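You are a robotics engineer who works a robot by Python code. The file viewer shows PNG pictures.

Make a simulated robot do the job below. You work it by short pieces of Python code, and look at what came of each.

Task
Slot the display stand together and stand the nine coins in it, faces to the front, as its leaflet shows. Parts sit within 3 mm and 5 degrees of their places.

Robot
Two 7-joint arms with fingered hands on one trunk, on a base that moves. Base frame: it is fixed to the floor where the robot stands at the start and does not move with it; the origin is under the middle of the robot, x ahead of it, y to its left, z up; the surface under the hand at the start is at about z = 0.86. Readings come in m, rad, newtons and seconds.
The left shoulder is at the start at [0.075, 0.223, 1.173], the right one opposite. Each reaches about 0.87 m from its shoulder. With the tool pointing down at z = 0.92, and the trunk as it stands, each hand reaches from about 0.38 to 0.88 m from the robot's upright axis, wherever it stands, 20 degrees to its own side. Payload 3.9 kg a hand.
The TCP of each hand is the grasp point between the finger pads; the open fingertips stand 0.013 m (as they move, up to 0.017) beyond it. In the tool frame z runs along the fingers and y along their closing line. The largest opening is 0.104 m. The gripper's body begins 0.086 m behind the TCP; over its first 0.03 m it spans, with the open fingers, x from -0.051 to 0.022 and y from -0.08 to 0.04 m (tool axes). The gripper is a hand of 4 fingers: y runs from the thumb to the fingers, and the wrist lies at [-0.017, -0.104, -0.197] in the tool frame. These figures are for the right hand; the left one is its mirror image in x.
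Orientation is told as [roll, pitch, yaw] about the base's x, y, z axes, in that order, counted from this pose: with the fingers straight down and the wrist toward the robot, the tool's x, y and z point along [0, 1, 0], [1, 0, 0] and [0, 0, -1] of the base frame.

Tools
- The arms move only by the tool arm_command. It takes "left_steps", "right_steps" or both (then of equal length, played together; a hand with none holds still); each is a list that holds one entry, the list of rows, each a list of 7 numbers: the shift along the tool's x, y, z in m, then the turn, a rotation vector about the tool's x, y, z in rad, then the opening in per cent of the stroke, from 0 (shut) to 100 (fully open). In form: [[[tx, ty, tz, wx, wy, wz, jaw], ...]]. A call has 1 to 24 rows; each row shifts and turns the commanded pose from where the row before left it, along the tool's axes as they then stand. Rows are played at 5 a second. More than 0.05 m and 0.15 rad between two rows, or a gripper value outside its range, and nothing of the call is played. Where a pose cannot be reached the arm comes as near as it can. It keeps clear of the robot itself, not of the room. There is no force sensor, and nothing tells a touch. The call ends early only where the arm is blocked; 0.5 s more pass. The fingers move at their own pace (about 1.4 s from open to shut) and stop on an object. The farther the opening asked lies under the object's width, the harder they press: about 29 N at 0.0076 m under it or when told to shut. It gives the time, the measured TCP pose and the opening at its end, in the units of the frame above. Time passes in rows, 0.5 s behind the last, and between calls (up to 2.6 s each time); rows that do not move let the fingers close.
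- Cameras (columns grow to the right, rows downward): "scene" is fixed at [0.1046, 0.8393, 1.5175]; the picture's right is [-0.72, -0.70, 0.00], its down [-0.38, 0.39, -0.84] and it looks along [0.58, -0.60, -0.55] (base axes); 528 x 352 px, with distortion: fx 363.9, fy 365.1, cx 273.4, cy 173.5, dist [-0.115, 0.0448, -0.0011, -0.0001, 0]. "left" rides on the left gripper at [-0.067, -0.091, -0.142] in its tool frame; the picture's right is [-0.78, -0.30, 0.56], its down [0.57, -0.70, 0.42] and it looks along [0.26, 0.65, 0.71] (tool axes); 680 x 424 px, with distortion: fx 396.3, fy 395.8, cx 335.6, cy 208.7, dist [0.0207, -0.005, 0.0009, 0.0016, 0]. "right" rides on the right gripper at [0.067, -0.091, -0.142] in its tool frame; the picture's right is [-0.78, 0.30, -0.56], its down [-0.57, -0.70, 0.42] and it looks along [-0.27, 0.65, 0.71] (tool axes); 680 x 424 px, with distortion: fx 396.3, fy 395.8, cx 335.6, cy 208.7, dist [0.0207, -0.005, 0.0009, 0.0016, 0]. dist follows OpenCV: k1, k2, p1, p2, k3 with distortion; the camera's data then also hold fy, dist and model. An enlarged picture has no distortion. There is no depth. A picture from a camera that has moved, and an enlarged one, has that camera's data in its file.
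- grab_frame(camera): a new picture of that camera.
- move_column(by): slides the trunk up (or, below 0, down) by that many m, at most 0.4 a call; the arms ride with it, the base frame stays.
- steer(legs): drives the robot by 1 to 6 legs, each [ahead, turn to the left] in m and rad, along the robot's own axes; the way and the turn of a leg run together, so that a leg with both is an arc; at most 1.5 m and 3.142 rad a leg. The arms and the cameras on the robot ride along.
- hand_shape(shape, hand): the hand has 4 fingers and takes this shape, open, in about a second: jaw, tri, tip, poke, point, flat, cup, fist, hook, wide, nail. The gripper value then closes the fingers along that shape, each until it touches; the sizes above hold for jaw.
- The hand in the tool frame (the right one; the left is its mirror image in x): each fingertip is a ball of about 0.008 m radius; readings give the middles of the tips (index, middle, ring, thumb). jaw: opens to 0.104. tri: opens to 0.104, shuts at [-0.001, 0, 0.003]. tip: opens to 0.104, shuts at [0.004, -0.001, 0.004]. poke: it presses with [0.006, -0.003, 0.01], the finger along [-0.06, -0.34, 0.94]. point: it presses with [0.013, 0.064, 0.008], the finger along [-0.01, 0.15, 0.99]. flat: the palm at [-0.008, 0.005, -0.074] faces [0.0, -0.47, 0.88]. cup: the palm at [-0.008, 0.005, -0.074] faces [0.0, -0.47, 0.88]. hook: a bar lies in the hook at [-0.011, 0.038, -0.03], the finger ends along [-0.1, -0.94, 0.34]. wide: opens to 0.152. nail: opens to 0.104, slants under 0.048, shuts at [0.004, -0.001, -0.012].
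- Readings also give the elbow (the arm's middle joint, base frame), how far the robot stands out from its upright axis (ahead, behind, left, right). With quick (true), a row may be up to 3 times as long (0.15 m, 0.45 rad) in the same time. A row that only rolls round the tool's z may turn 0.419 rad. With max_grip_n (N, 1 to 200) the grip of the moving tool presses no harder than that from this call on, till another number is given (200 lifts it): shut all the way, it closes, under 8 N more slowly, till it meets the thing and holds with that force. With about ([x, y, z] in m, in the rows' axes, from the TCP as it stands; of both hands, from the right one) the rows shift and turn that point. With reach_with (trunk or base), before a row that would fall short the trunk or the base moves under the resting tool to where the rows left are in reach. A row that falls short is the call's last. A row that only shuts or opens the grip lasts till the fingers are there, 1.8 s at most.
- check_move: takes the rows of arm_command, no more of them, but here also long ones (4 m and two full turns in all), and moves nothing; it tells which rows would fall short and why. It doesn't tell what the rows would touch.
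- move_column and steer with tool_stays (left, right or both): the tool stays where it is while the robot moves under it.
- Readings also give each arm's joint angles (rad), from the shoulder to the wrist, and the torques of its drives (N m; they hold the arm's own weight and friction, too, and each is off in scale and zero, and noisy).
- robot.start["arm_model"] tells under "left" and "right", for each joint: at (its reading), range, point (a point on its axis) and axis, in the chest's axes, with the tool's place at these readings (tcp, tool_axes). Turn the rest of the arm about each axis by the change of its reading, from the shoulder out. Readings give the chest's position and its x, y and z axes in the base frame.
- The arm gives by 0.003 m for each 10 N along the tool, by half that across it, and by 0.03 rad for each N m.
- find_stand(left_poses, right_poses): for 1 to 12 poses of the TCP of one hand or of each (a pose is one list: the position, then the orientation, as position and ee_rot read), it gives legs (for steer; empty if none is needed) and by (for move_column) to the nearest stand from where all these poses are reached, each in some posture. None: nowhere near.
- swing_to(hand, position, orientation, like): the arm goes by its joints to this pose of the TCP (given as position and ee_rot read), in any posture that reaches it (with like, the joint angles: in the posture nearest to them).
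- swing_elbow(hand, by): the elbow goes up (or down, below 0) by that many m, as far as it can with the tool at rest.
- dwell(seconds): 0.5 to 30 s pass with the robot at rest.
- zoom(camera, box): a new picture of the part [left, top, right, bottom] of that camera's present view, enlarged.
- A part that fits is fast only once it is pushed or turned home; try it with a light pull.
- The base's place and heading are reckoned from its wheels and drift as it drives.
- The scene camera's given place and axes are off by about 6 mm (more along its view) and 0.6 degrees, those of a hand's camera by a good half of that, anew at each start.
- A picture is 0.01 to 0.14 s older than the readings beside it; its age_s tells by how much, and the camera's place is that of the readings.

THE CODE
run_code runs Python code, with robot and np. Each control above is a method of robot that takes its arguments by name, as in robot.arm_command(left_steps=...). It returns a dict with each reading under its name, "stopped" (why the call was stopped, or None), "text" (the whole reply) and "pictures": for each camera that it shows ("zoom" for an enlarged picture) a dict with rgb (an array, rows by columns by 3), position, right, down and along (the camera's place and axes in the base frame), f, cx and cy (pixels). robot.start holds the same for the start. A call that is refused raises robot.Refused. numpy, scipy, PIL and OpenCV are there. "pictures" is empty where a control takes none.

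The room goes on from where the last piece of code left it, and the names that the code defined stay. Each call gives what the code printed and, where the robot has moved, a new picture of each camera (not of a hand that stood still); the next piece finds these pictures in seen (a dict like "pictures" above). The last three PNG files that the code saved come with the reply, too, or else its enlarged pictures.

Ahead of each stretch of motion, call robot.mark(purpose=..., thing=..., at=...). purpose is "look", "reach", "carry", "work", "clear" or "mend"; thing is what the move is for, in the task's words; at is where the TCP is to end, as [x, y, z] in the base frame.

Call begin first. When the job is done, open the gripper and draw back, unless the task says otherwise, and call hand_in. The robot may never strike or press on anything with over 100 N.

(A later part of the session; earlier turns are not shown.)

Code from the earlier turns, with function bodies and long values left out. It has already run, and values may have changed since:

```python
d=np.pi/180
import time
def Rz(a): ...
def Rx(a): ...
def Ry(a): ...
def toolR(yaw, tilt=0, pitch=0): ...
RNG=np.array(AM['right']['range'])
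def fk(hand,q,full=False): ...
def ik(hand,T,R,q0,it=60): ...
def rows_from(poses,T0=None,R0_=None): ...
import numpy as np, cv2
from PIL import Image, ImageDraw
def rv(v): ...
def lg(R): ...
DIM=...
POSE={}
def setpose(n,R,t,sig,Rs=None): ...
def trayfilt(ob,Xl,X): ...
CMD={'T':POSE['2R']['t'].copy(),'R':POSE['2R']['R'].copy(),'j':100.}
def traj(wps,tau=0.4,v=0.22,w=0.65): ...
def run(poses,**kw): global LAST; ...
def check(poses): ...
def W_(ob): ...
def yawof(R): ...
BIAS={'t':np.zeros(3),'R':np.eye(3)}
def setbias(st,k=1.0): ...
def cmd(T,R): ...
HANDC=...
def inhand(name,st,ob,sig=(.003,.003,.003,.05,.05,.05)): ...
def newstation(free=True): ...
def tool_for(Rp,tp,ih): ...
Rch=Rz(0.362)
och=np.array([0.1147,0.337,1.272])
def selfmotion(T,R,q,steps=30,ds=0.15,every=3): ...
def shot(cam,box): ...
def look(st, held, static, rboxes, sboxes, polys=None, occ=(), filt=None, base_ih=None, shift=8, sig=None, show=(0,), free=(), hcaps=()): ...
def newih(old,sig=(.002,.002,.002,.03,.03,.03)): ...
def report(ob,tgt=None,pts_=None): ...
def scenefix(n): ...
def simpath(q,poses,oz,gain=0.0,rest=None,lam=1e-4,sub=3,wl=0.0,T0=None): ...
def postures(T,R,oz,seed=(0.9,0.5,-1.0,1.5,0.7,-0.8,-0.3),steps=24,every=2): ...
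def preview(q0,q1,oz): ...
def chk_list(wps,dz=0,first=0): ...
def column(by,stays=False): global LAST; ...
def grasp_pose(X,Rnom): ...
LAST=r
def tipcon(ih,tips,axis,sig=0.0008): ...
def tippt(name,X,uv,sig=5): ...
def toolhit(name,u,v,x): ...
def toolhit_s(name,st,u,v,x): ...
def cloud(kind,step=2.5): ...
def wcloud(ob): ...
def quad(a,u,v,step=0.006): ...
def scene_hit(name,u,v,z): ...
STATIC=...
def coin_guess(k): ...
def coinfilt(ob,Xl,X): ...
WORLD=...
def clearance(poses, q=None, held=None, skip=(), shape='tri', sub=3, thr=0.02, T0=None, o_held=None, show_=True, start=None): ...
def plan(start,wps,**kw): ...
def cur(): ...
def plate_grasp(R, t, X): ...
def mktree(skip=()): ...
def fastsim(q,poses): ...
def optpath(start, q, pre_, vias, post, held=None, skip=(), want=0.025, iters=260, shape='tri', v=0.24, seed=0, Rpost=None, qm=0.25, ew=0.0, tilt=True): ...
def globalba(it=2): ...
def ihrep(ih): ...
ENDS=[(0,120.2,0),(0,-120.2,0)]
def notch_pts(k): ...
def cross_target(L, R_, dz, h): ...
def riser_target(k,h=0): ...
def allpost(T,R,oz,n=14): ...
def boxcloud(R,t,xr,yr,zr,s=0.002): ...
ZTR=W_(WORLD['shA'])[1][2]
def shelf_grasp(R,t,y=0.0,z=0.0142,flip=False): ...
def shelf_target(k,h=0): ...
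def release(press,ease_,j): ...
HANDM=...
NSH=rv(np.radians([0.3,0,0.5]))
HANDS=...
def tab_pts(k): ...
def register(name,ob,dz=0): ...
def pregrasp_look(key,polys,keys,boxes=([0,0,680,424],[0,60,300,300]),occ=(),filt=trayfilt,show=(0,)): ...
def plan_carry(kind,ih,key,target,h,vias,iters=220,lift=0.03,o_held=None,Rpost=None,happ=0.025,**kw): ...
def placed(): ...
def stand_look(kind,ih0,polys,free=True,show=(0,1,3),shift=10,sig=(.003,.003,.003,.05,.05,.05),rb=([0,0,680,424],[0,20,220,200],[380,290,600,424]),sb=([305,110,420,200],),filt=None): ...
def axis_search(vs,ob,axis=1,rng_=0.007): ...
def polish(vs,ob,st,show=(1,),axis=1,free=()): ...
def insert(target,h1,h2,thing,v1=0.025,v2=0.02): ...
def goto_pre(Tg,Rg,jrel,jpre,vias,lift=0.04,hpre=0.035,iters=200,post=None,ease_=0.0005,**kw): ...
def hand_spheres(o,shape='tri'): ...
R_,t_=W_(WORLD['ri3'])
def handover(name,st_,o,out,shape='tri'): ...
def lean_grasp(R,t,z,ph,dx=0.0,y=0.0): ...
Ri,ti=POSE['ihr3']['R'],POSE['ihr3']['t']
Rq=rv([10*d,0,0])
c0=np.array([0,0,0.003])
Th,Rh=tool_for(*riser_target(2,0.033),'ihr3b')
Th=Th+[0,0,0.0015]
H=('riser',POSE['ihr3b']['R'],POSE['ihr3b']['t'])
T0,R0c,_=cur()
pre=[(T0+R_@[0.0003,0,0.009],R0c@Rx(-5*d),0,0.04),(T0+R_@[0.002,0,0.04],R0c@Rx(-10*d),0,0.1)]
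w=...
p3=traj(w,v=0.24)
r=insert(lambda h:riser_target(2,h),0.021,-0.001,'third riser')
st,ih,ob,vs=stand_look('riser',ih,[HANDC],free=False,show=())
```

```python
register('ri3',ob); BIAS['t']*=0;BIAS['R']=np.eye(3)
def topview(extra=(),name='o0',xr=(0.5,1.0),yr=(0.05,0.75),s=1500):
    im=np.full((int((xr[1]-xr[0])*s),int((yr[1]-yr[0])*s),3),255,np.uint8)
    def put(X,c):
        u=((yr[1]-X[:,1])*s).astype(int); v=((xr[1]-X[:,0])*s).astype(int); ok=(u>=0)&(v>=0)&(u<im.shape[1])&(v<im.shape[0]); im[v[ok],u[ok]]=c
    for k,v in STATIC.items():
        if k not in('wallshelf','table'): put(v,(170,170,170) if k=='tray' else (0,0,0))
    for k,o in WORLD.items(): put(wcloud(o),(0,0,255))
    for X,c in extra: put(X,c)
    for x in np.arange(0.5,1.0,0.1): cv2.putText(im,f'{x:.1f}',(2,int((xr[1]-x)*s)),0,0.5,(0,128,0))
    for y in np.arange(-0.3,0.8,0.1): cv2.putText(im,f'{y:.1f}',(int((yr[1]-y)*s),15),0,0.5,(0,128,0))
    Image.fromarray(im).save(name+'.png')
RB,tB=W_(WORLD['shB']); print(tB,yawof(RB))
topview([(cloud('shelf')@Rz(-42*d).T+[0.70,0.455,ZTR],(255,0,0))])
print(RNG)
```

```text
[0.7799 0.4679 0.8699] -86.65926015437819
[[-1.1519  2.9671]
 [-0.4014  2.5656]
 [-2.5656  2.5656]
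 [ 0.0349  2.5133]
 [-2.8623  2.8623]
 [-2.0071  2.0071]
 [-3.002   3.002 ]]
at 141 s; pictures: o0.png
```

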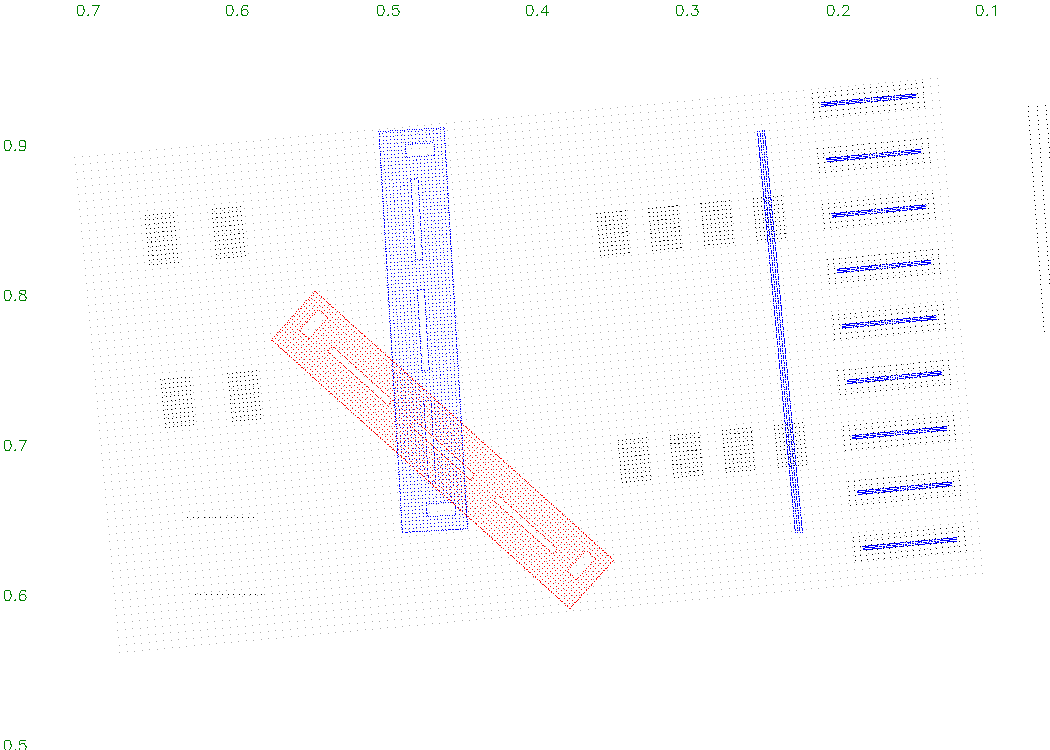

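```python
q0=LAST['right_joint angles']
for P in ([0.78,0.468],[0.73,0.46],[0.70,0.455]):
    print(P)
    T=np.array(P+[ZTR+0.0128])
    s0=(T+[0,0,0.03],toolR(30),54)
    pa=plan(cur(),[([0.62,0.05,1.1],toolR(20,15),54),s0]); qa=fastsim(q0,pa)[0][-1]
    for yaw in (-90,-75,-60,-50,-40,-30,0,93,120,130,140,150,165,180):
        ps=plan(s0,[(T+[0,0,0.03],toolR((30+yaw)/2),54),(T,toolR(yaw),54)]); Q,E,err=fastsim(qa,ps); mg=np.minimum(Q[-1]-RNG[:,0],RNG[:,1]-Q[-1])
        print(' ',yaw,np.round(Q[-1],2),'min',mg.min().round(2),mg.argmin(),'elbow',np.round(E[-1],2),'err',round(err*1000,1))
```

```text
[0.78, 0.468]
  -90 [ 1.32  0.   -1.53  0.36  1.24 -1.74  2.57] min 0.27 5 elbow [0.42 0.4  1.19] err 58.1
  -75 [ 1.19 -0.06 -1.03  0.34  0.59 -1.69  2.3 ] min 0.3 3 elbow [0.47 0.35 1.17] err 6.7
  -60 [ 0.96 -0.04 -0.62  0.64 -0.01 -1.72  2.03] min 0.29 5 elbow [0.47 0.31 1.12] err 0.3
  -50 [ 0.86  0.03 -0.65  0.82 -0.05 -1.69  1.89] min 0.31 5 elbow [0.47 0.28 1.1 ] err 0.3
  -40 [ 0.79  0.09 -0.68  0.97 -0.06 -1.65  1.75] min 0.36 5 elbow [0.46 0.26 1.08] err 0.2
  -30 [ 0.74  0.15 -0.7   1.09 -0.06 -1.58  1.61] min 0.43 5 elbow [0.46 0.23 1.07] err 0.2
  0 [ 0.63  0.32 -0.73  1.34  0.06 -1.32  1.19] min 0.68 5 elbow [0.46 0.18 1.06] err 0.1
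  93 [ 0.86  0.52 -0.72  1.09  1.4  -1.1  -0.87] min 0.9 5 elbow [0.52 0.16 1.13] err 0.4
  120 [ 1.18  0.27 -0.71  0.37  1.59 -1.39 -1.62] min 0.34 3 elbow [0.53 0.27 1.19] err 2.4
  130 [ 1.12  0.33 -0.75  0.56  1.59 -1.49 -1.65] min 0.52 5 elbow [0.52 0.31 1.22] err 26.5
  140 [ 1.21  0.26 -0.8   0.36  1.6  -1.58 -1.87] min 0.33 3 elbow [0.49 0.35 1.25] err 83.0
  150 [ 1.06  0.41 -0.85  0.85  1.64 -1.67 -1.77] min 0.33 5 elbow [0.5  0.06 1.14] err 220.8
  165 [ 1.9  -0.64 -1.   -1.63  1.52 -1.68 -3.12] min -1.66 3 elbow [0.53 0.27 1.2 ] err 87.4
  180 [ 1.93 -0.91 -1.15 -2.    1.48 -1.73 -3.52] min -2.03 3 elbow [0.52 0.28 1.2 ] err 419.5
[0.73, 0.46]
  -90 [ 1.03 -0.15 -0.42  0.49  0.   -1.92  2.46] min 0.08 5 elbow [0.46 0.34 1.14] err 0.4
  -75 [ 0.86 -0.09 -0.51  0.78 -0.1  -1.94  2.23] min 0.07 5 elbow [0.45 0.3  1.1 ] err 0.3
  -60 [ 0.74 -0.01 -0.6   0.99 -0.14 -1.89  2.02] min 0.12 5 elbow [0.44 0.27 1.07] err 0.2
  -50 [ 0.68  0.04 -0.65  1.11 -0.15 -1.84  1.88] min 0.17 5 elbow [0.44 0.25 1.06] err 0.2
  -40 [ 0.63  0.1  -0.69  1.22 -0.15 -1.77  1.75] min 0.24 5 elbow [0.44 0.23 1.05] err 0.2
  -30 [ 0.59  0.16 -0.72  1.32 -0.13 -1.7   1.62] min 0.31 5 elbow [0.44 0.21 1.04] err 0.2
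  0 [ 0.5   0.35 -0.75  1.54 -0.01 -1.42  1.22] min 0.59 5 elbow [0.44 0.15 1.04] err 0.1
  93 [ 0.72  0.65 -0.75  1.42  1.35 -1.07 -0.7 ] min 0.94 5 elbow [0.51 0.11 1.11] err 0.4
  120 [ 0.89  0.53 -0.76  1.1   1.57 -1.34 -1.28] min 0.67 5 elbow [0.53 0.16 1.14] err 0.4
  130 [ 0.97  0.47 -0.77  0.94  1.61 -1.44 -1.48] min 0.57 5 elbow [0.53 0.19 1.15] err 0.4
  140 [ 1.05  0.38 -0.8   0.75  1.63 -1.54 -1.69] min 0.46 5 elbow [0.53 0.22 1.16] err 0.4
  150 [ 1.21  0.22 -0.83  0.38  1.62 -1.64 -1.98] min 0.34 3 elbow [0.53 0.27 1.19] err 0.8
  165 [ 1.18  0.26 -0.88  0.52  1.59 -1.75 -2.1 ] min 0.26 5 elbow [0.5  0.33 1.22] err 24.1
  180 [ 1.14  0.34 -0.97  0.75  1.59 -1.84 -2.19] min 0.17 5 elbow [0.5  0.34 1.21] err 42.1
[0.7, 0.455]
  -90 [ 0.84 -0.15 -0.39  0.78 -0.13 -2.06  2.45] min -0.05 5 elbow [0.44 0.32 1.1 ] err 0.3
  -75 [ 0.73 -0.1  -0.51  0.97 -0.19 -2.02  2.22] min -0.02 5 elbow [0.43 0.29 1.07] err 0.2
  -60 [ 0.64 -0.02 -0.61  1.14 -0.21 -1.96  2.01] min 0.05 5 elbow [0.42 0.26 1.05] err 0.2
  -50 [ 0.59  0.04 -0.66  1.25 -0.21 -1.9   1.88] min 0.11 5 elbow [0.42 0.24 1.04] err 0.2
  -40 [ 0.55  0.1  -0.7   1.35 -0.2  -1.83  1.75] min 0.18 5 elbow [0.42 0.22 1.04] err 0.2
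  -30 [ 0.51  0.17 -0.73  1.44 -0.18 -1.75  1.63] min 0.26 5 elbow [0.42 0.2  1.03] err 0.1
  0 [ 0.43  0.36 -0.77  1.65 -0.05 -1.47  1.24] min 0.54 5 elbow [0.42 0.14 1.03] err 0.1
  93 [ 0.66  0.71 -0.77  1.57  1.31 -1.04 -0.61] min 0.94 3 elbow [0.5  0.08 1.11] err 0.4
  120 [ 0.81  0.61 -0.78  1.31  1.56 -1.3  -1.18] min 0.71 5 elbow [0.52 0.13 1.13] err 0.3
  130 [ 0.87  0.56 -0.79  1.19  1.61 -1.4  -1.36] min 0.6 5 elbow [0.52 0.15 1.13] err 0.4
  140 [ 0.94  0.5  -0.81  1.07  1.64 -1.51 -1.54] min 0.5 5 elbow [0.53 0.17 1.14] err 0.4
  150 [ 1.    0.44 -0.84  0.94  1.65 -1.6  -1.72] min 0.4 5 elbow [0.53 0.2  1.15] err 0.3
  165 [ 1.11  0.32 -0.9   0.71  1.63 -1.73 -2.01] min 0.28 5 elbow [0.53 0.24 1.17] err 0.3
  180 [ 1.24  0.14 -0.97  0.36  1.58 -1.81 -2.36] min 0.19 5 elbow [0.51 0.3  1.19] err 1.7
at 141 s; pictures: none, as the robot has not moved
```

```python
def shelf_grasp2(R,t,y,z,tilt,pitch): return t+R@np.array([0.0005,y,z]),toolR(yawof(R),tilt,pitch)@NSH.T
res=[]
for dz in (-0.06,0,0.06):
  for y in (0,-0.02,-0.035):
    for tilt in (0,-7,7):
      for pitch in (0,-7,7):
        T,R=shelf_grasp2(RB,tB,y,0.0135,tilt,pitch)
        o=np.array([och[0],och[1],och[2]+dz]); Tl,Rl=Rch.T@(T-o),Rch.T@R
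        q,e,_=ik('right',Tl,Rl,(1.0,-0.1,-0.5,0.6,0.0,-1.85,2.4))
        best=None
        try:
            for q,el in selfmotion(Tl,Rl,q,steps=14,every=1):
                mg=np.minimum(q-RNG[:,0],RNG[:,1]-q); mg[3]=q[3]-0.3
                Tf=fk('right',q)[0]
                if np.linalg.norm(Tf-Tl)<0.002 and (best is None or mg.min()>best[0]): best=(mg.min(),q,el)
        except Exception as ex: pass
        if best: res.append((round(best[0],2),dz,y,tilt,pitch,np.round(best[1],2),np.round(best[2],2)))
res.sort(key=lambda r:-r[0])
for r_ in res[:25]: print(r_)
print(RB[:,1])
```

```text
(np.float64(0.33), 0, -0.035, -7, 7, array([ 1.38,  0.16, -1.69,  0.63,  1.58, -1.67,  2.58]), array([0.52, 0.31, 1.21]))
(np.float64(0.31), 0, -0.02, 0, 7, array([ 1.28,  0.23, -1.48,  0.76,  1.26, -1.69,  2.68]), array([0.52, 0.29, 1.2 ]))
(np.float64(0.31), 0, -0.035, 0, 0, array([ 1.46,  0.09, -1.98,  0.65,  1.74, -1.62,  2.69]), array([0.51, 0.33, 1.22]))
(np.float64(0.3), 0.06, -0.035, 7, 7, array([ 0.98,  0.1 , -1.07,  0.74,  0.61, -1.71,  2.7 ]), array([0.48, 0.28, 1.12]))
(np.float64(0.29), 0, 0, 7, 7, array([ 1.19,  0.2 , -1.3 ,  0.76,  0.96, -1.7 ,  2.71]), array([0.52, 0.28, 1.17]))
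(np.float64(0.29), 0.06, -0.02, 7, 7, array([ 1.1 ,  0.1 , -1.29,  0.62,  0.87, -1.61,  2.71]), array([0.49, 0.3 , 1.14]))
(np.float64(0.27), 0.06, -0.035, 0, 7, array([ 1.29,  0.09, -1.8 ,  0.57,  1.53, -1.51,  2.67]), array([0.5 , 0.32, 1.18]))
(np.float64(0.24), 0, -0.02, 7, 0, array([ 1.24,  0.14, -1.44,  0.71,  1.05, -1.77,  2.76]), array([0.51, 0.3 , 1.18]))
(np.float64(0.24), 0, -0.035, 7, -7, array([ 1.37, -0.  , -1.87,  0.54,  1.47, -1.73,  2.76]), array([0.49, 0.34, 1.2 ]))
(np.float64(0.23), -0.06, -0.035, -7, 0, array([ 1.53,  0.13, -1.86,  0.63,  1.75, -1.78,  2.56]), array([0.51, 0.33, 1.25]))
(np.float64(0.23), 0, -0.035, 0, 7, array([ 1.2 ,  0.27, -1.34,  0.9 ,  1.12, -1.78,  2.74]), array([0.53, 0.27, 1.18]))
(np.float64(0.22), -0.06, 0, 0, 7, array([ 1.35,  0.26, -1.4 ,  0.76,  1.24, -1.79,  2.63]), array([0.53, 0.28, 1.22]))
(np.float64(0.22), 0, -0.02, 7, 7, array([ 1.14,  0.27, -1.27,  0.94,  0.93, -1.77,  2.79]), array([0.52, 0.26, 1.16]))
(np.float64(0.21), -0.06, -0.035, 0, -7, array([ 1.54,  0.07, -1.96,  0.63,  1.73, -1.79,  2.67]), array([0.5 , 0.34, 1.24]))
(np.float64(0.19), -0.06, 0, 7, 0, array([ 1.35,  0.21, -1.48,  0.77,  1.17, -1.82,  2.73]), array([0.52, 0.3 , 1.22]))
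(np.float64(0.18), -0.06, -0.02, -7, 7, array([ 1.39,  0.24, -1.44,  0.71,  1.39, -1.83,  2.56]), array([0.53, 0.29, 1.23]))
(np.float64(0.18), 0, -0.035, 7, 7, array([ 1.07,  0.29, -1.19,  1.03,  0.85, -1.83,  2.81]), array([0.52, 0.25, 1.15]))
(np.float64(0.17), -0.06, 0, 7, 7, array([ 1.04, -0.23,  0.06,  0.63, -0.53, -1.84,  2.24]), array([0.45, 0.34, 1.14]))
(np.float64(0.17), 0, -0.035, 7, 0, array([ 1.21,  0.21, -1.42,  0.86,  1.05, -1.81,  2.83]), array([0.52, 0.28, 1.18]))
(np.float64(0.15), -0.06, -0.02, 7, -7, array([ 1.42,  0.13, -1.67,  0.71,  1.33, -1.86,  2.77]), array([0.51, 0.32, 1.22]))
(np.float64(0.12), -0.06, -0.02, 0, 0, array([ 1.35,  0.2 , -1.43,  0.74,  1.22, -1.88,  2.66]), array([0.52, 0.3 , 1.21]))
(np.float64(0.12), -0.06, -0.02, 0, 7, array([ 1.09, -0.28,  0.26,  0.57, -0.64, -1.88,  2.16]), array([0.45, 0.36, 1.15]))
(np.float64(0.11), -0.06, -0.02, 7, 0, array([ 1.04, -0.28,  0.06,  0.57, -0.63, -1.89,  2.28]), array([0.44, 0.35, 1.14]))
(np.float64(0.11), -0.06, -0.02, 7, 7, array([ 0.94, -0.29,  0.09,  0.77, -0.63, -1.88,  2.2 ]), array([0.43, 0.35, 1.12]))
(np.float64(0.11), -0.06, -0.035, -7, 7, array([ 1.21, -0.29,  0.55,  0.43, -0.8 , -1.89,  2.11]), array([0.46, 0.36, 1.18]))
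[0.9983 0.0583 0.0003]
at 141 s; pictures: none, as the robot has not moved
```

```python
def simtest(y,tilt,pitch,vias,qs=None,start=None):
    Tg,Rg=shelf_grasp2(RB,tB,y,0.0135,tilt,pitch); s0=start or (CMD['T']+[0,0,0.04],CMD['R'],18)
    ps=plan(s0,[(v[:3],toolR(*v[3:]),54) for v in vias]+[(Tg+[0,0,0.06],Rg,54),(Tg,Rg,54,0.1)],v=0.24)
    Q,E,err=fastsim(qs if qs is not None else LAST['right_joint angles'],ps); mg=np.minimum(Q-RNG[:,0],RNG[:,1]-Q); mg[:,3]=Q[:,3]-0.3
    print(y,tilt,pitch,'rows',len(ps),'end',np.round(Q[-1],2),'mg',np.round(mg.min(0),2),'elbow',np.round(E[-1],2),'err',round(err*1000,1))
    return Q[-1]
T0=CMD['T']+[0,0,0.04]
PS=postures(T0,CMD['R'],och[2]); PS.sort(key=lambda a:a[1][2])
for q,e,m in PS: print(np.round(q,2),np.round(e,2),round(m,2))
for q,e,m in [(np.array(LAST['right_joint angles']),[0,0,0],0)]+[p for p in PS if 1.12<p[1][2]<1.3][::2]:
    print('start elbow',np.round(e,2))
    for vias in ([[0.63,-0.02,1.09,0,15],[0.68,0.2,1.04,-30,0],[0.74,0.42,0.99,-70,0]],[[0.63,-0.02,1.09,0,15],[0.68,0.2,1.04,-10,20],[0.74,0.42,0.99,-60,25]]):
        simtest(-0.027,3,1.5,vias,q)
```

```text
[ 0.06  0.4   1.05  1.91  0.64 -1.68 -0.5 ] [0.34 0.04 1.02] 0.33
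[ 0.23  0.34  1.14  1.89  0.48 -1.77 -0.63] [0.38 0.07 1.02] 0.24
[-0.1   0.49  0.96  1.93  0.78 -1.57 -0.38] [0.3  0.   1.03] 0.44
[ 0.4   0.31  1.25  1.87  0.32 -1.83 -0.78] [0.42 0.1  1.03] 0.18
[-0.27  0.59  0.89  1.94  0.91 -1.44 -0.27] [ 0.27 -0.03  1.05] 0.57
[ 0.56  0.29  1.35  1.84  0.16 -1.86 -0.92] [0.45 0.12 1.05] 0.15
[ 0.72  0.29  1.46  1.8  -0.01 -1.87 -1.07] [0.48 0.14 1.08] 0.14
[-0.43  0.7   0.83  1.94  1.03 -1.29 -0.17] [ 0.24 -0.07  1.08] 0.57
[ 0.88  0.32  1.57  1.77 -0.18 -1.85 -1.22] [0.51 0.16 1.11] 0.16
[-0.6   0.83  0.79  1.94  1.14 -1.13 -0.09] [ 0.22 -0.1   1.12] 0.55
[ 1.03  0.36  1.69  1.73 -0.35 -1.81 -1.36] [0.53 0.17 1.15] 0.2
[-0.76  0.96  0.77  1.94  1.24 -0.96 -0.02] [ 0.2  -0.12  1.17] 0.39
[ 1.18  0.41  1.8   1.7  -0.52 -1.74 -1.5 ] [0.55 0.17 1.19] 0.27
[-0.94  1.1   0.77  1.94  1.34 -0.79  0.04] [ 0.2  -0.13  1.22] 0.21
[ 1.33  0.49  1.91  1.67 -0.68 -1.66 -1.62] [0.56 0.17 1.24] 0.35
[-1.13  1.23  0.8   1.93  1.43 -0.63  0.08] [ 0.21 -0.14  1.27] 0.02
start elbow [0 0 0]
-0.027 3 1.5 rows 21 end [ 1.08 -0.04 -0.79  0.53  0.37 -1.85  2.51] mg [ 0.64  0.37  1.71  0.23  1.74 -0.23  0.49] elbow [0.48 0.32 1.15] err 2.4
-0.027 3 1.5 rows 25 end [ 1.07 -0.13 -0.49  0.43  0.05 -1.82  2.44] mg [ 0.64  0.27  1.71  0.13  1.72 -0.05  0.57] elbow [0.46 0.34 1.15] err 0.9
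start elbow [ 0.22 -0.1   1.12]
-0.027 3 1.5 rows 21 end [ 1.09  0.01 -0.92  0.58  0.52 -1.86  2.56] mg [ 0.53  0.41  1.65  0.28  1.68 -0.21  0.44] elbow [0.48 0.31 1.15] err 3.5
-0.027 3 1.5 rows 25 end [ 1.07 -0.09 -0.62  0.47  0.18 -1.84  2.46] mg [ 0.53  0.31  1.7   0.17  1.66 -0.07  0.54] elbow [0.47 0.33 1.15] err 0.9
start elbow [ 0.2  -0.12  1.17]
-0.027 3 1.5 rows 21 end [ 1.12  0.06 -1.05  0.62  0.67 -1.85  2.6 ] mg [ 0.34  0.46  1.52  0.32  1.58 -0.17  0.38] elbow [0.49 0.31 1.15] err 32.6
-0.027 3 1.5 rows 25 end [ 1.08 -0.03 -0.81  0.54  0.4  -1.86  2.52] mg [ 0.34  0.37  1.67  0.24  1.57 -0.08  0.48] elbow [0.48 0.32 1.15] err 1.2
start elbow [ 0.2  -0.13  1.22]
-0.027 3 1.5 rows 21 end [-1.82  3.92  1.22  0.05  1.62 -1.61  2.43] mg [-0.67 -1.36  1.35 -0.25  0.95  0.37  0.42] elbow [0.48 0.31 1.23] err 42.6
-0.027 3 1.5 rows 25 end [ 1.1   0.03 -0.96  0.59  0.57 -1.86  2.57] mg [ 0.15  0.43  1.6   0.29  1.49 -0.07  0.42] elbow [0.49 0.31 1.15] err 6.4
start elbow [ 0.21 -0.14  1.27]
-0.027 3 1.5 rows 21 end [-1.79  3.86  1.23  0.18  1.61 -1.61  2.49] mg [-0.64 -1.29  1.33 -0.12  1.09  0.36  0.4 ] elbow [0.48 0.3  1.24] err 41.5
-0.027 3 1.5 rows 25 end [-1.72  3.68  1.25  0.53  1.62 -1.6   2.64] mg [-0.59 -1.23  1.31 -0.02  1.08  0.36 -0.1 ] elbow [0.51 0.26 1.27] err 64.2
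at 141 s; pictures: none, as the robot has not moved
```

```python
for y,tilt,pitch in [(-0.02,0,0),(-0.02,5,0),(-0.03,0,0),(-0.03,5,0),(-0.03,5,2.5),(-0.04,0,0),(-0.015,6,2.5),(-0.02,6,2.5)]:
    simtest(y,tilt,pitch,[[0.64,0.0,1.09,10,15],[0.72,0.25,1.0,10,0],[0.76,0.42,0.97,-35,0]])
```

```text
-0.02 0 0 rows 28 end [ 1.26  0.01 -1.4   0.43  1.09 -1.76  2.55] mg [ 0.65  0.28  1.16 -0.08  1.63 -0.03  0.45] elbow [0.47 0.35 1.18] err 6.8
-0.02 5 0 rows 28 end [ 1.14 -0.14 -0.63  0.32  0.19 -1.76  2.48] mg [ 0.65  0.26  1.72  0.02  1.63 -0.03  0.52] elbow [0.46 0.35 1.16] err 0.7
-0.03 0 0 rows 28 end [ 1.2  -0.13 -0.8   0.25  0.44 -1.77  2.44] mg [ 0.65  0.25  1.72 -0.07  1.63 -0.06  0.56] elbow [0.46 0.36 1.17] err 1.9
-0.03 5 0 rows 28 end [ 1.04 -0.1  -0.6   0.51  0.11 -1.86  2.49] mg [ 0.65  0.3   1.72  0.21  1.63 -0.05  0.51] elbow [0.46 0.33 1.14] err 0.7
-0.03 5 2.5 rows 28 end [ 0.98 -0.07 -0.58  0.62  0.09 -1.88  2.48] mg [ 0.65  0.33  1.72  0.32  1.63 -0.05  0.52] elbow [0.46 0.32 1.12] err 0.7
-0.04 0 0 rows 28 end [ 1.09 -0.12 -0.59  0.43  0.18 -1.87  2.44] mg [ 0.65  0.28  1.72  0.13  1.63 -0.08  0.56] elbow [0.46 0.34 1.15] err 0.7
-0.015 6 2.5 rows 28 end [ 1.06 -0.09 -0.59  0.48  0.13 -1.8   2.48] mg [ 0.65  0.31  1.72  0.18  1.63 -0.01  0.52] elbow [0.47 0.33 1.14] err 0.7
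-0.02 6 2.5 rows 28 end [ 1.02 -0.08 -0.59  0.54  0.11 -1.83  2.48] mg [ 0.65  0.32  1.72  0.24  1.63 -0.02  0.52] elbow [0.47 0.32 1.13] err 0.7
at 141 s; pictures: none, as the robot has not moved
```

```python
def chk(wps):
    rows=rows_from([(np.array(w[0]),w[1],54.) for w in wps]); return robot.check_move(right_steps=[rows])['text']
Ts_,Rs_=shelf_target(2,0.02)[1],toolR(3.3)
for y,tilt,pitch in [(0,0,0),(-0.01,3,1.5),(-0.02,4,2),(-0.03,4,2)]:
    Tg,Rg=shelf_grasp2(RB,tB,y,0.0135,tilt,pitch)
    W=[(CMD['T']+[0,0,0.05],CMD['R']),([0.64,0.0,1.09],toolR(10,15)),([0.72,0.25,1.0],toolR(-10,0,-10)),([0.76,0.42,0.96],toolR(-55,0,-10)),(Tg+[0,0,0.04],Rg),(Tg,Rg),(Tg+[0,0,0.03],Rg),([0.76,0.42,0.96],toolR(-55,0,-10)),([0.72,0.25,1.0],toolR(-10,0,-10)),([0.64,0.0,1.1],toolR(3,15)),(Ts_+[0,0,0.013],Rs_)]
    print(y,tilt,pitch,chk(W)[:600])
```

```text
0 0 0 right hand would fall short: row 5, 6, 7 (row 5: the arm is stretched; short by 0.009 m and 0.087 rad; another posture of the arm reaches the last pose; with reach_with the robot looks for a place from which the rows are in reach)
right fingertips at the last pose, as now bent (base frame): [[0.687, -0.136, 1.007], [0.688, -0.154, 1.008], [0.677, -0.173, 1.075], [0.672, -0.144, 1.01]]
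-0.01 3 1.5 every row is in reach
right fingertips at the last pose, as now bent (base frame): [[0.687, -0.136, 1.007], [0.688, -0.154, 1.008], [0.677, -0.173, 1.075], [0.672, -0.144, 1.01]]
-0.02 4 2 every row is in reach
right fingertips at the last pose, as now bent (base frame): [[0.687, -0.136, 1.007], [0.688, -0.154, 1.008], [0.677, -0.173, 1.075], [0.672, -0.144, 1.01]]
-0.03 4 2 every row is in reach
right fingertips at the last pose, as now bent (base frame): [[0.687, -0.136, 1.007], [0.688, -0.154, 1.008], [0.677, -0.173, 1.075], [0.673, -0.144, 1.01]]
at 141 s; pictures: scene
```

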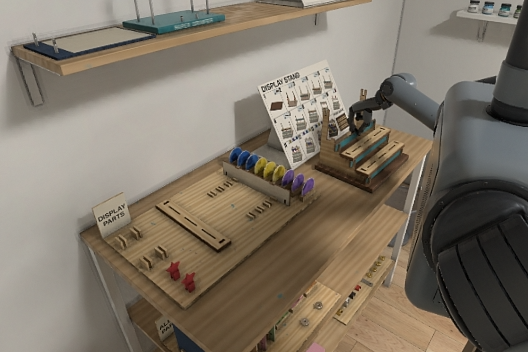

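```python
GB=(-0.03,0.0131,3,0.5)
Tg,Rg=shelf_grasp2(RB,tB,*GB)
p1,c=goto_pre(Tg,Rg,18,54,[[0.65,-0.03,1.07,8,15],[0.68,0.12,1.04,0,12],[0.75,0.40,0.96,-50,5]],ease_=0.002,hpre=0.022,post=[(Tg+[0,0,0.04],Rg@Ry(3*d),54),(Tg+[0,0,0.022],Rg,54,0.1)],Rpost=Rx(-12*d),qm=0.15,iters=400)
Q,E,err=fastsim(LAST['right_joint angles'],p1); print(np.round(Q,2),err)
```

```text
cost 5.75 t 27.1 [[0.628, -0.004, 1.102, -3.948, 30.63], [0.672, 0.075, 1.08, 1.659, 38.132], [0.802, 0.428, 0.916, -66.193, 7.685]]
 rows 24 close: {'thumb-Pri3': (np.float64(5.7), 0), 'index-Pri3': (np.float64(8.0), 0), 'middle-Pri3': (np.float64(9.0), 0), 'middle-shB': (np.float64(14.8), 23), 'index-shB': (np.float64(15.4), 23), 'thumb-shB': (np.float64(15.6), 23)}
 margins [0.64 0.18 1.64 0.1  1.68 0.11 0.66] end q [ 1.06 -0.22 -0.13  0.45 -0.36 -1.86  2.34] elbow [0.45 0.35 1.15]
 rows 4 close: {'middle-tray': (np.float64(0.8), 3), 'index-tray': (np.float64(1.8), 3), 'thumb-tray': (np.float64(2.4), 3), 'thumb-shB': (np.float64(6.1), 2), 'index-shB': (np.float64(6.8), 2), 'middle-shB': (np.float64(7.3), 2)}
 margins [1.85 0.18 2.43 0.26 2.51 0.16 0.61] end q [ 1.12 -0.22 -0.14  0.3  -0.31 -1.77  2.39] elbow [0.45 0.36 1.16]
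every row is in reach
[[-0.5   0.72  0.76  1.91  1.04 -1.16 -0.17]
 [-0.5   0.74  0.79  1.93  1.06 -1.19 -0.15]
 [-0.51  0.73  0.83  1.99  1.09 -1.24 -0.08]
 [-0.51  0.68  0.87  2.08  1.13 -1.27  0.02]
 [-0.51  0.62  0.9   2.18  1.16 -1.29  0.15]
 [-0.51  0.55  0.93  2.28  1.18 -1.3   0.28]
 [-0.5   0.5   0.92  2.37  1.18 -1.3   0.39]
 [-0.46  0.47  0.84  2.39  1.16 -1.27  0.46]
 [-0.41  0.47  0.71  2.38  1.06 -1.23  0.52]
 [-0.36  0.45  0.53  2.41  0.82 -1.2   0.67]
 [-0.3   0.41  0.32  2.41  0.46 -1.22  0.86]
 [-0.21  0.37  0.11  2.36  0.14 -1.29  1.03]
 [-0.1   0.33 -0.06  2.26 -0.12 -1.38  1.19]
 [ 0.02  0.27 -0.19  2.12 -0.32 -1.47  1.32]
 [ 0.14  0.21 -0.28  1.94 -0.47 -1.57  1.45]
 [ 0.28  0.14 -0.33  1.72 -0.56 -1.65  1.57]
 [ 0.43  0.06 -0.36  1.47 -0.61 -1.72  1.7 ]
 [ 0.61 -0.02 -0.36  1.15 -0.62 -1.77  1.85]
 [ 0.8  -0.1  -0.33  0.81 -0.57 -1.78  2.01]
 [ 0.93 -0.15 -0.27  0.62 -0.51 -1.81  2.14]
 [ 0.96 -0.19 -0.21  0.61 -0.47 -1.86  2.23]
 [ 0.99 -0.21 -0.16  0.58 -0.42 -1.89  2.3 ]
 [ 1.03 -0.22 -0.13  0.51 -0.38 -1.88  2.34]
 [ 1.06 -0.22 -0.13  0.45 -0.36 -1.86  2.34]] 0.0017135763953705177
at 141 s; pictures: scene
```

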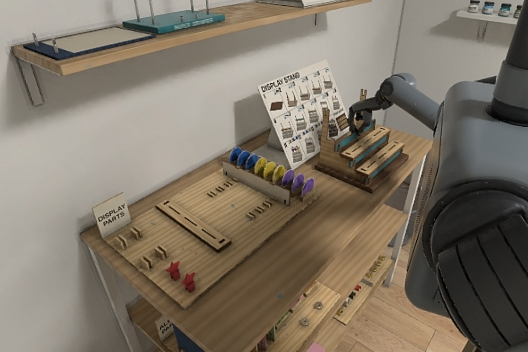

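```python
def optpath2(start,q,pre_,vias,post,held=None,skip=(),want=0.025,iters=300,shape='tri',v=0.24,w=0.65,seed=0,Rpost=None,qm=0.25,xc=None,tail=(),maxrows=24,near=0.35,jv=None):
    tree=mktree(skip); rg=np.random.default_rng(seed); Rx_=np.eye(3) if Rpost is None else Rpost
    jv=post[0][2] if jv is None else jv; SS={}; H=None
    if held:
        H=cloud(held[0],6); _,i=np.unique(np.round(H/0.012).astype(int),axis=0,return_index=True); H=H[i]@held[1].T+held[2]
    ends=[start[0],np.array(post[-1][0])]
    def wps(X): return list(pre_)+[(x[:3],toolR(x[3],x[4],x[5])@Rx_,jv) for x in X]+list(post)
    def cost(X):
        ps=plan(start,wps(X),v=v,w=w); Q,E,err=fastsim(q,ps+list(tail))
        mg=np.minimum(Q-RNG[:,0],RNG[:,1]-Q); mg[:,3]=np.minimum(mg[:,3]+0.05,Q[:,3]-0.35)
        c=(np.maximum(0,qm-mg)**2).sum()*60+max(0,err-0.003)*200
        Ts=np.array([start[0]]+[p[0] for p in ps]); c+=np.linalg.norm(np.diff(Ts,axis=0),axis=1).sum()*4+len(ps)*0.03+np.abs(np.diff(Q,axis=0)).sum()*0.12
        c+=(np.diff(Ts,2,axis=0)**2).sum()*100+max(0,len(ps)-maxrows)*0.15
        c+=0.5*sum(np.linalg.norm(lg(a[1]@b[1].T)) for a,b in zip(ps[:-1],ps[1:]))
        if xc: c+=xc(Q,E)
        P_=[];R_=[];Wt=[];prev=start
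        for (T,R,j),e in zip(ps,E):
            for s in (0.5,1):
                Tm=prev[0]+(T-prev[0])*s; Rm=R if s==1 else rv(lg(R@prev[1].T)*s)@prev[1]; k=int(j)
                if k not in SS: SS[k]=hand_spheres(k*0.00104,shape)[0][::2]
                S=SS[k]; wr=Tm+Rm@[-0.017,-0.104,-0.197]
                X3=[S[:,:3]@Rm.T+Tm,wr+(e-wr)*np.linspace(0.1,1,6)[:,None]]; r=[S[:,3],[0.055]*6]
                if H is not None: X3.append(H@Rm.T+Tm); r.append(np.zeros(len(H)))
                X3=np.vstack(X3); P_.append(X3); R_.append(np.concatenate(r))
                dn=min(np.linalg.norm(Tm-a) for a in ends); Wt.append(np.full(len(X3),min(want,dn*near)))
            prev=(T,R,j)
        dd=tree.query(np.vstack(P_),distance_upper_bound=0.085)[0]-np.concatenate(R_); pen=np.maximum(0,np.concatenate(Wt)-dd)
        return c+pen.max()*150+(pen**2).sum()*300
    X=np.array(vias,float); c=cost(X); sg=np.array([.025,.025,.02,9,6,5]); f=1.0; t0=time.time()
    for it in range(iters):
        Y=X+rg.normal(size=X.shape)*sg*f*(rg.random(X.shape)<0.35); cy=cost(Y)
        if cy<c: X,c=Y,cy; f=min(f*1.25,1.2)
        else: f=max(f*0.975,0.2)
    print('cost',round(c,2),'t',round(time.time()-t0,1),np.round(X,3).tolist())
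    return wps(X)
T0=CMD['T']+[0,0,0.002]; s0=(T0,CMD['R'].copy(),18)
post=[(Tg+[0,0,0.036],Rg@Ry(2*d),54),(Tg+[0,0,0.02],Rg,54,0.1)]
w=optpath2(s0,LAST['right_joint angles'],[(T0+[0,0,0.035],CMD['R'],18,0.12)],[[0.65,-0.02,1.08,15,15,0],[0.70,0.22,1.0,20,-5,0],[0.78,0.43,0.93,-50,0,-12]],post,tail=[(Tg+[0,0,0.01],Rg,54),(Tg,Rg,54)],qm=0.15,iters=600,maxrows=27,xc=lambda Q,E:5*max(0,0.55-Q[-1][3]))
p1=plan(s0,w,v=0.24); s1=clearance(p1,start=s0); p2=plan(p1[-1],[(Tg,Rg,54,0.06)]); clearance(p2,q=s1[-1][0],start=p1[-1],thr=0.01); print(check(p1+p2))
Q,E,err=fastsim(LAST['right_joint angles'],p1+p2); print(np.round(Q[::2],2),err)
```

```text
cost 7.68 t 46.6 [[0.593, 0.003, 1.042, -7.646, 5.761, 10.009], [0.754, 0.287, 0.963, -30.781, 8.69, 15.7], [0.789, 0.467, 0.891, -80.307, 6.091, 1.539]]
 rows 23 close: {'thumb-Pri3': (np.float64(5.7), 0), 'thumb-shB': (np.float64(6.9), 19), 'index-Pri3': (np.float64(8.0), 0), 'middle-Pri3': (np.float64(9.0), 0), 'middle-shB': (np.float64(13.3), 22), 'index-shB': (np.float64(13.9), 22), 'middle-tray': (np.float64(15.0), 19), 'index-tray': (np.float64(16.9), 19)}
 margins [0.58 0.36 1.78 0.09 1.81 0.06 0.52] end q [ 1.05 -0.05 -0.67  0.6   0.23 -1.93  2.48] elbow [0.47 0.32 1.14]
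 rows 4 close: {'middle-tray': (np.float64(0.8), 3), 'index-tray': (np.float64(1.8), 3), 'thumb-tray': (np.float64(2.4), 3), 'thumb-shB': (np.float64(6.0), 2), 'index-shB': (np.float64(6.7), 2), 'middle-shB': (np.float64(7.1), 2)}
 margins [1.89 0.32 1.87 0.45 2.6  0.08 0.51] end q [ 1.08 -0.08 -0.7   0.48  0.26 -1.85  2.49] elbow [0.47 0.33 1.15]
every row is in reach
[[-0.5   0.72  0.76  1.91  1.04 -1.16 -0.17]
 [-0.53  0.73  0.79  2.04  1.03 -1.27 -0.02]
 [-0.57  0.71  0.74  2.31  0.94 -1.48  0.36]
 [-0.48  0.78  0.53  2.42  0.82 -1.6   0.73]
 [-0.22  0.87  0.17  2.33  0.66 -1.64  1.06]
 [ 0.09  0.83 -0.15  2.14  0.54 -1.68  1.3 ]
 [ 0.35  0.69 -0.37  1.9   0.44 -1.71  1.48]
 [ 0.51  0.54 -0.53  1.69  0.28 -1.8   1.74]
 [ 0.66  0.36 -0.63  1.4   0.18 -1.87  2.  ]
 [ 0.87  0.14 -0.69  0.95  0.16 -1.86  2.26]
 [ 1.05 -0.03 -0.69  0.61  0.22 -1.89  2.46]
 [ 1.05 -0.05 -0.67  0.6   0.23 -1.93  2.48]
 [ 1.06 -0.06 -0.68  0.55  0.24 -1.9   2.48]
 [ 1.08 -0.08 -0.7   0.48  0.26 -1.85  2.49]] 0.0012390424891807787
at 141 s; pictures: scene
```

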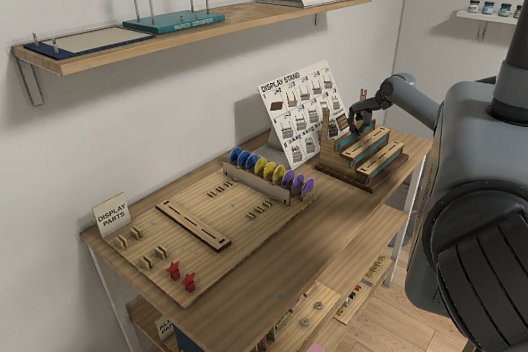

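```python
for V in ([[0.60,0.0,1.05,-6,7,9],[0.75,0.29,0.97,-30,9,12],[0.775,0.445,0.925,-72,9,1]],[[0.60,0.0,1.05,-6,7,9],[0.75,0.29,0.97,-30,10,14],[0.778,0.45,0.922,-75,12,4]]):
    w=[(T0+[0,0,0.035],CMD['R'],18,0.12)]+[(np.array(x[:3]),toolR(*x[3:]),54) for x in V]+[(Tg+[0,0,0.02],Rg,54,0.1)]
    p1=plan(s0,w,v=0.24); s1=clearance(p1,start=s0); p2=plan(p1[-1],[(Tg,Rg,54,0.06)]); clearance(p2,q=s1[-1][0],start=p1[-1],thr=0.01); print(check(p1+p2))
    Q,E,err=fastsim(LAST['right_joint angles'],p1+p2); print(np.round(Q[-12::2],2),err)
```

```text
rows 23 close: {'thumb-Pri3': (np.float64(5.7), 0), 'index-Pri3': (np.float64(8.0), 0), 'middle-Pri3': (np.float64(8.9), 0), 'middle-shB': (np.float64(13.3), 22), 'index-shB': (np.float64(13.9), 22), 'thumb-shB': (np.float64(14.0), 22)}
 margins [0.59 0.35 1.77 0.1  1.81 0.05 0.53] end q [ 1.05 -0.05 -0.66  0.59  0.22 -1.93  2.48] elbow [0.47 0.32 1.14]
 rows 4 close: {'middle-tray': (np.float64(0.8), 3), 'index-tray': (np.float64(1.8), 3), 'thumb-tray': (np.float64(2.4), 3), 'thumb-shB': (np.float64(6.0), 2), 'index-shB': (np.float64(6.7), 2), 'middle-shB': (np.float64(7.1), 2)}
 margins [1.89 0.32 1.88 0.44 2.62 0.08 0.52] end q [ 1.08 -0.08 -0.69  0.48  0.25 -1.85  2.48] elbow [0.47 0.33 1.15]
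every row is in reach
[[ 0.54  0.5  -0.59  1.69  0.19 -1.84  1.83]
 [ 0.69  0.32 -0.67  1.4   0.1  -1.92  2.07]
 [ 0.86  0.12 -0.7   1.02  0.1  -1.94  2.31]
 [ 1.02 -0.03 -0.66  0.66  0.2  -1.94  2.46]
 [ 1.05 -0.06 -0.66  0.58  0.22 -1.92  2.48]
 [ 1.07 -0.08 -0.68  0.5   0.24 -1.86  2.48]] 0.0006689265044356264
 rows 23 close: {'thumb-Pri3': (np.float64(5.7), 0), 'index-Pri3': (np.float64(8.0), 0), 'middle-Pri3': (np.float64(8.9), 0), 'middle-shB': (np.float64(13.3), 22), 'index-shB': (np.float64(13.9), 22), 'thumb-shB': (np.float64(14.0), 22)}
 margins [0.59 0.35 1.77 0.1  1.81 0.07 0.53] end q [ 1.05 -0.05 -0.66  0.6   0.22 -1.93  2.48] elbow [0.47 0.32 1.14]
 rows 4 close: {'middle-tray': (np.float64(0.8), 3), 'index-tray': (np.float64(1.8), 3), 'thumb-tray': (np.float64(2.4), 3), 'thumb-shB': (np.float64(6.0), 2), 'index-shB': (np.float64(6.7), 2), 'middle-shB': (np.float64(7.1), 2)}
 margins [1.89 0.32 1.88 0.44 2.61 0.08 0.52] end q [ 1.08 -0.08 -0.69  0.48  0.25 -1.85  2.49] elbow [0.47 0.33 1.15]
every row is in reach
[[ 0.53  0.5  -0.57  1.69  0.2  -1.82  1.86]
 [ 0.67  0.32 -0.65  1.42  0.11 -1.89  2.12]
 [ 0.84  0.13 -0.68  1.05  0.1  -1.92  2.35]
 [ 1.01 -0.02 -0.66  0.67  0.2  -1.94  2.46]
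 [ 1.05 -0.05 -0.66  0.58  0.22 -1.92  2.48]
 [ 1.07 -0.08 -0.68  0.5   0.24 -1.86  2.48]] 0.0006633117723403094
at 141 s; pictures: scene
```

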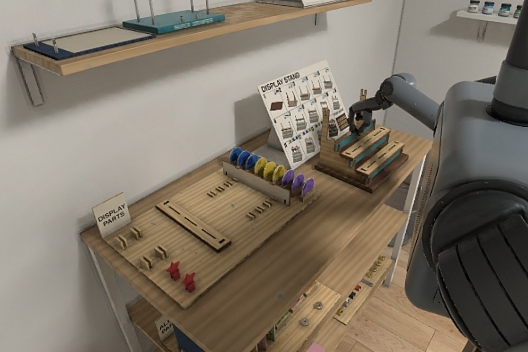

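```python
robot.mark(purpose='clear',thing='third riser',at=list(map(float,CMD['T']+[0,0,0.035])))
r=release(0,0.002,18)
robot.mark(purpose='reach',thing='third shelf',at=list(map(float,Tg)))
r=run(p1)
st,vs=pregrasp_look('shB',[HANDM],['shB','hdr'])
```

```text
t 142.4 rows 2 pos [ 0.6665 -0.1443  0.9728] err mm [-1.2  0.1 -0.8] deg [-0.08  0.07 -0.17] w 0.0175 q [-0.5   0.71  0.74  1.91  1.03 -1.15 -0.17] tq [ 1.43 12.06  7.31  4.71 -0.69  0.8   0.07] chest z 1.2715
t 147.6 rows 23 pos [0.7499 0.4655 0.9025] err mm [-0.1 -0.1 -0.5] deg [ 0.07 -0.2   0.09] w 0.0557 q [ 1.06 -0.04 -0.71  0.59  0.28 -1.92  2.5 ] tq [18.91  0.9   2.25  4.02 -1.32 -0.35  0.13] chest z 1.2749
{'v124': (191, 0.4), 'v125': (249, 0.31)}
tcp in part frame [ -0.2 -30.4  32.3] bias [-0.5  0.7 -0.8] [ 0.02 -0.21  0.05]
at 148 s; pictures: scene, right, o0.png
```

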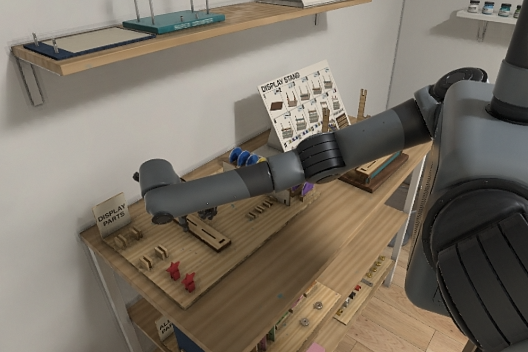

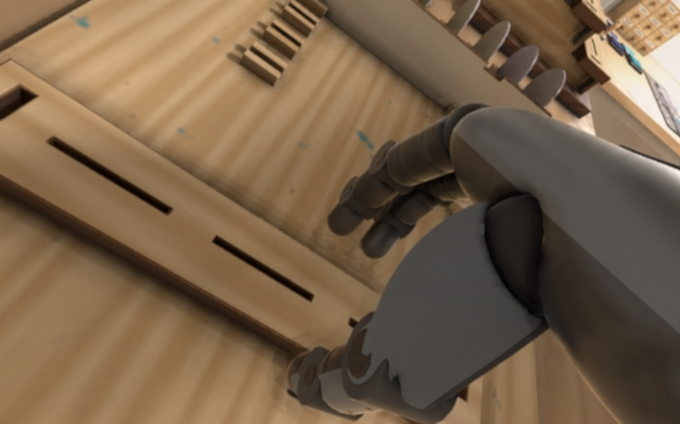

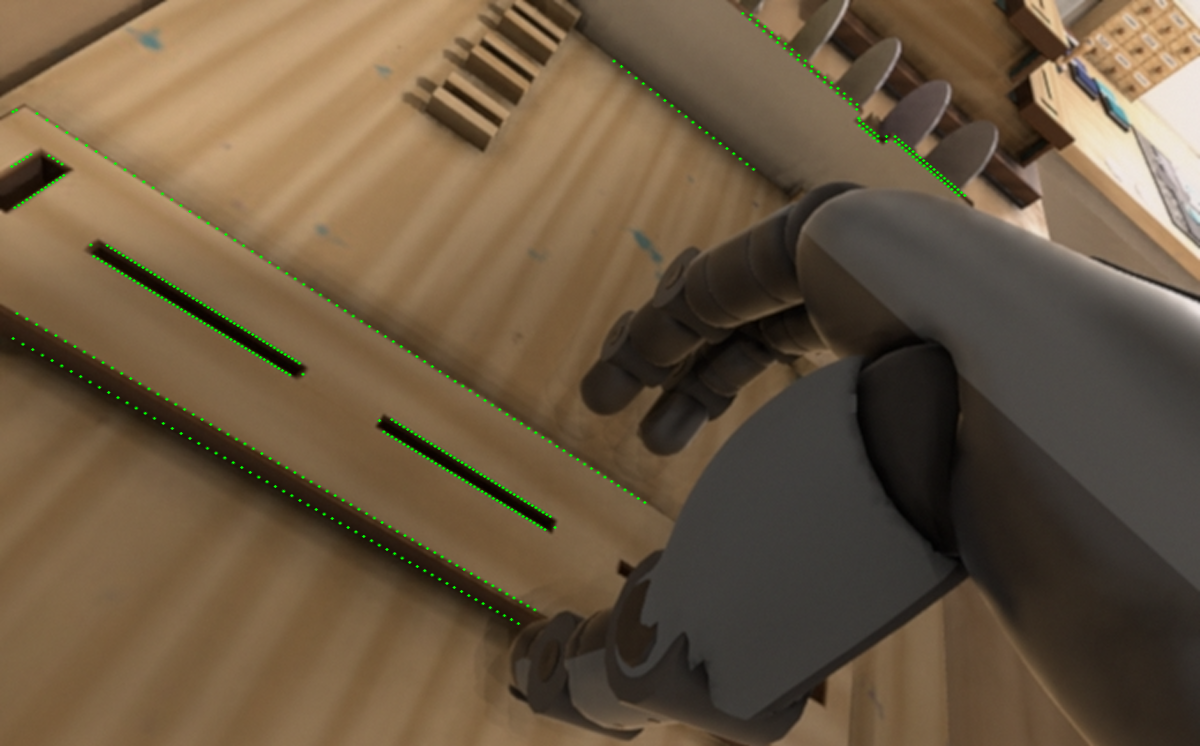

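```python
setbias(st,0.8)
Tg,Rg=cmd(*shelf_grasp2(RB,tB,-0.0295,0.0129,3,0.5))
poses=traj([(Tg,Rg,54,0.05)]);poses.append((Tg,Rg,0.0)); c=check(poses); print(c); assert 'every row' in c
r=run(poses); print(r['right_fingertips'])
st=newstation(); inhand('ihS3',st,WORLD['shB']); ob=('shelf',(st,'ihS3'))
vs=look(st,ob,[WORLD['hdr']],[[0,0,680,424],[0,20,340,300]],[[170,160,290,250]],polys=[HANDS],show=(0,2),filt=trayfilt)
ihrep('ihS3')
```

```text
every row is in reach
t 149.8 rows 5 pos [0.7514 0.4653 0.8831] err mm [ 0.5  0.1 -0.3] deg [ 0.08 -0.2   0.13] w 0.0399 q [ 1.09 -0.04 -0.85  0.52  0.43 -1.85  2.53] tq [19.25  1.27  1.91  2.89 -1.5  -0.43  0.09] chest z 1.2729
[[0.0096, 0.0284, 0.0039], [-0.0113, 0.0289, 0.0041], [-0.03, -0.0075, -0.0559], [0.0, -0.0291, 0.0031]]
{'v126': (208, 0.35), 'v127': (234, 0.31), 'v128': (93, 0.22)}
tcp in part [  0.36 -28.69  13.19] part in tool [ 0.39 -3.02  0.37]
at 150 s; pictures: scene, right, o0.png, o1.png
```

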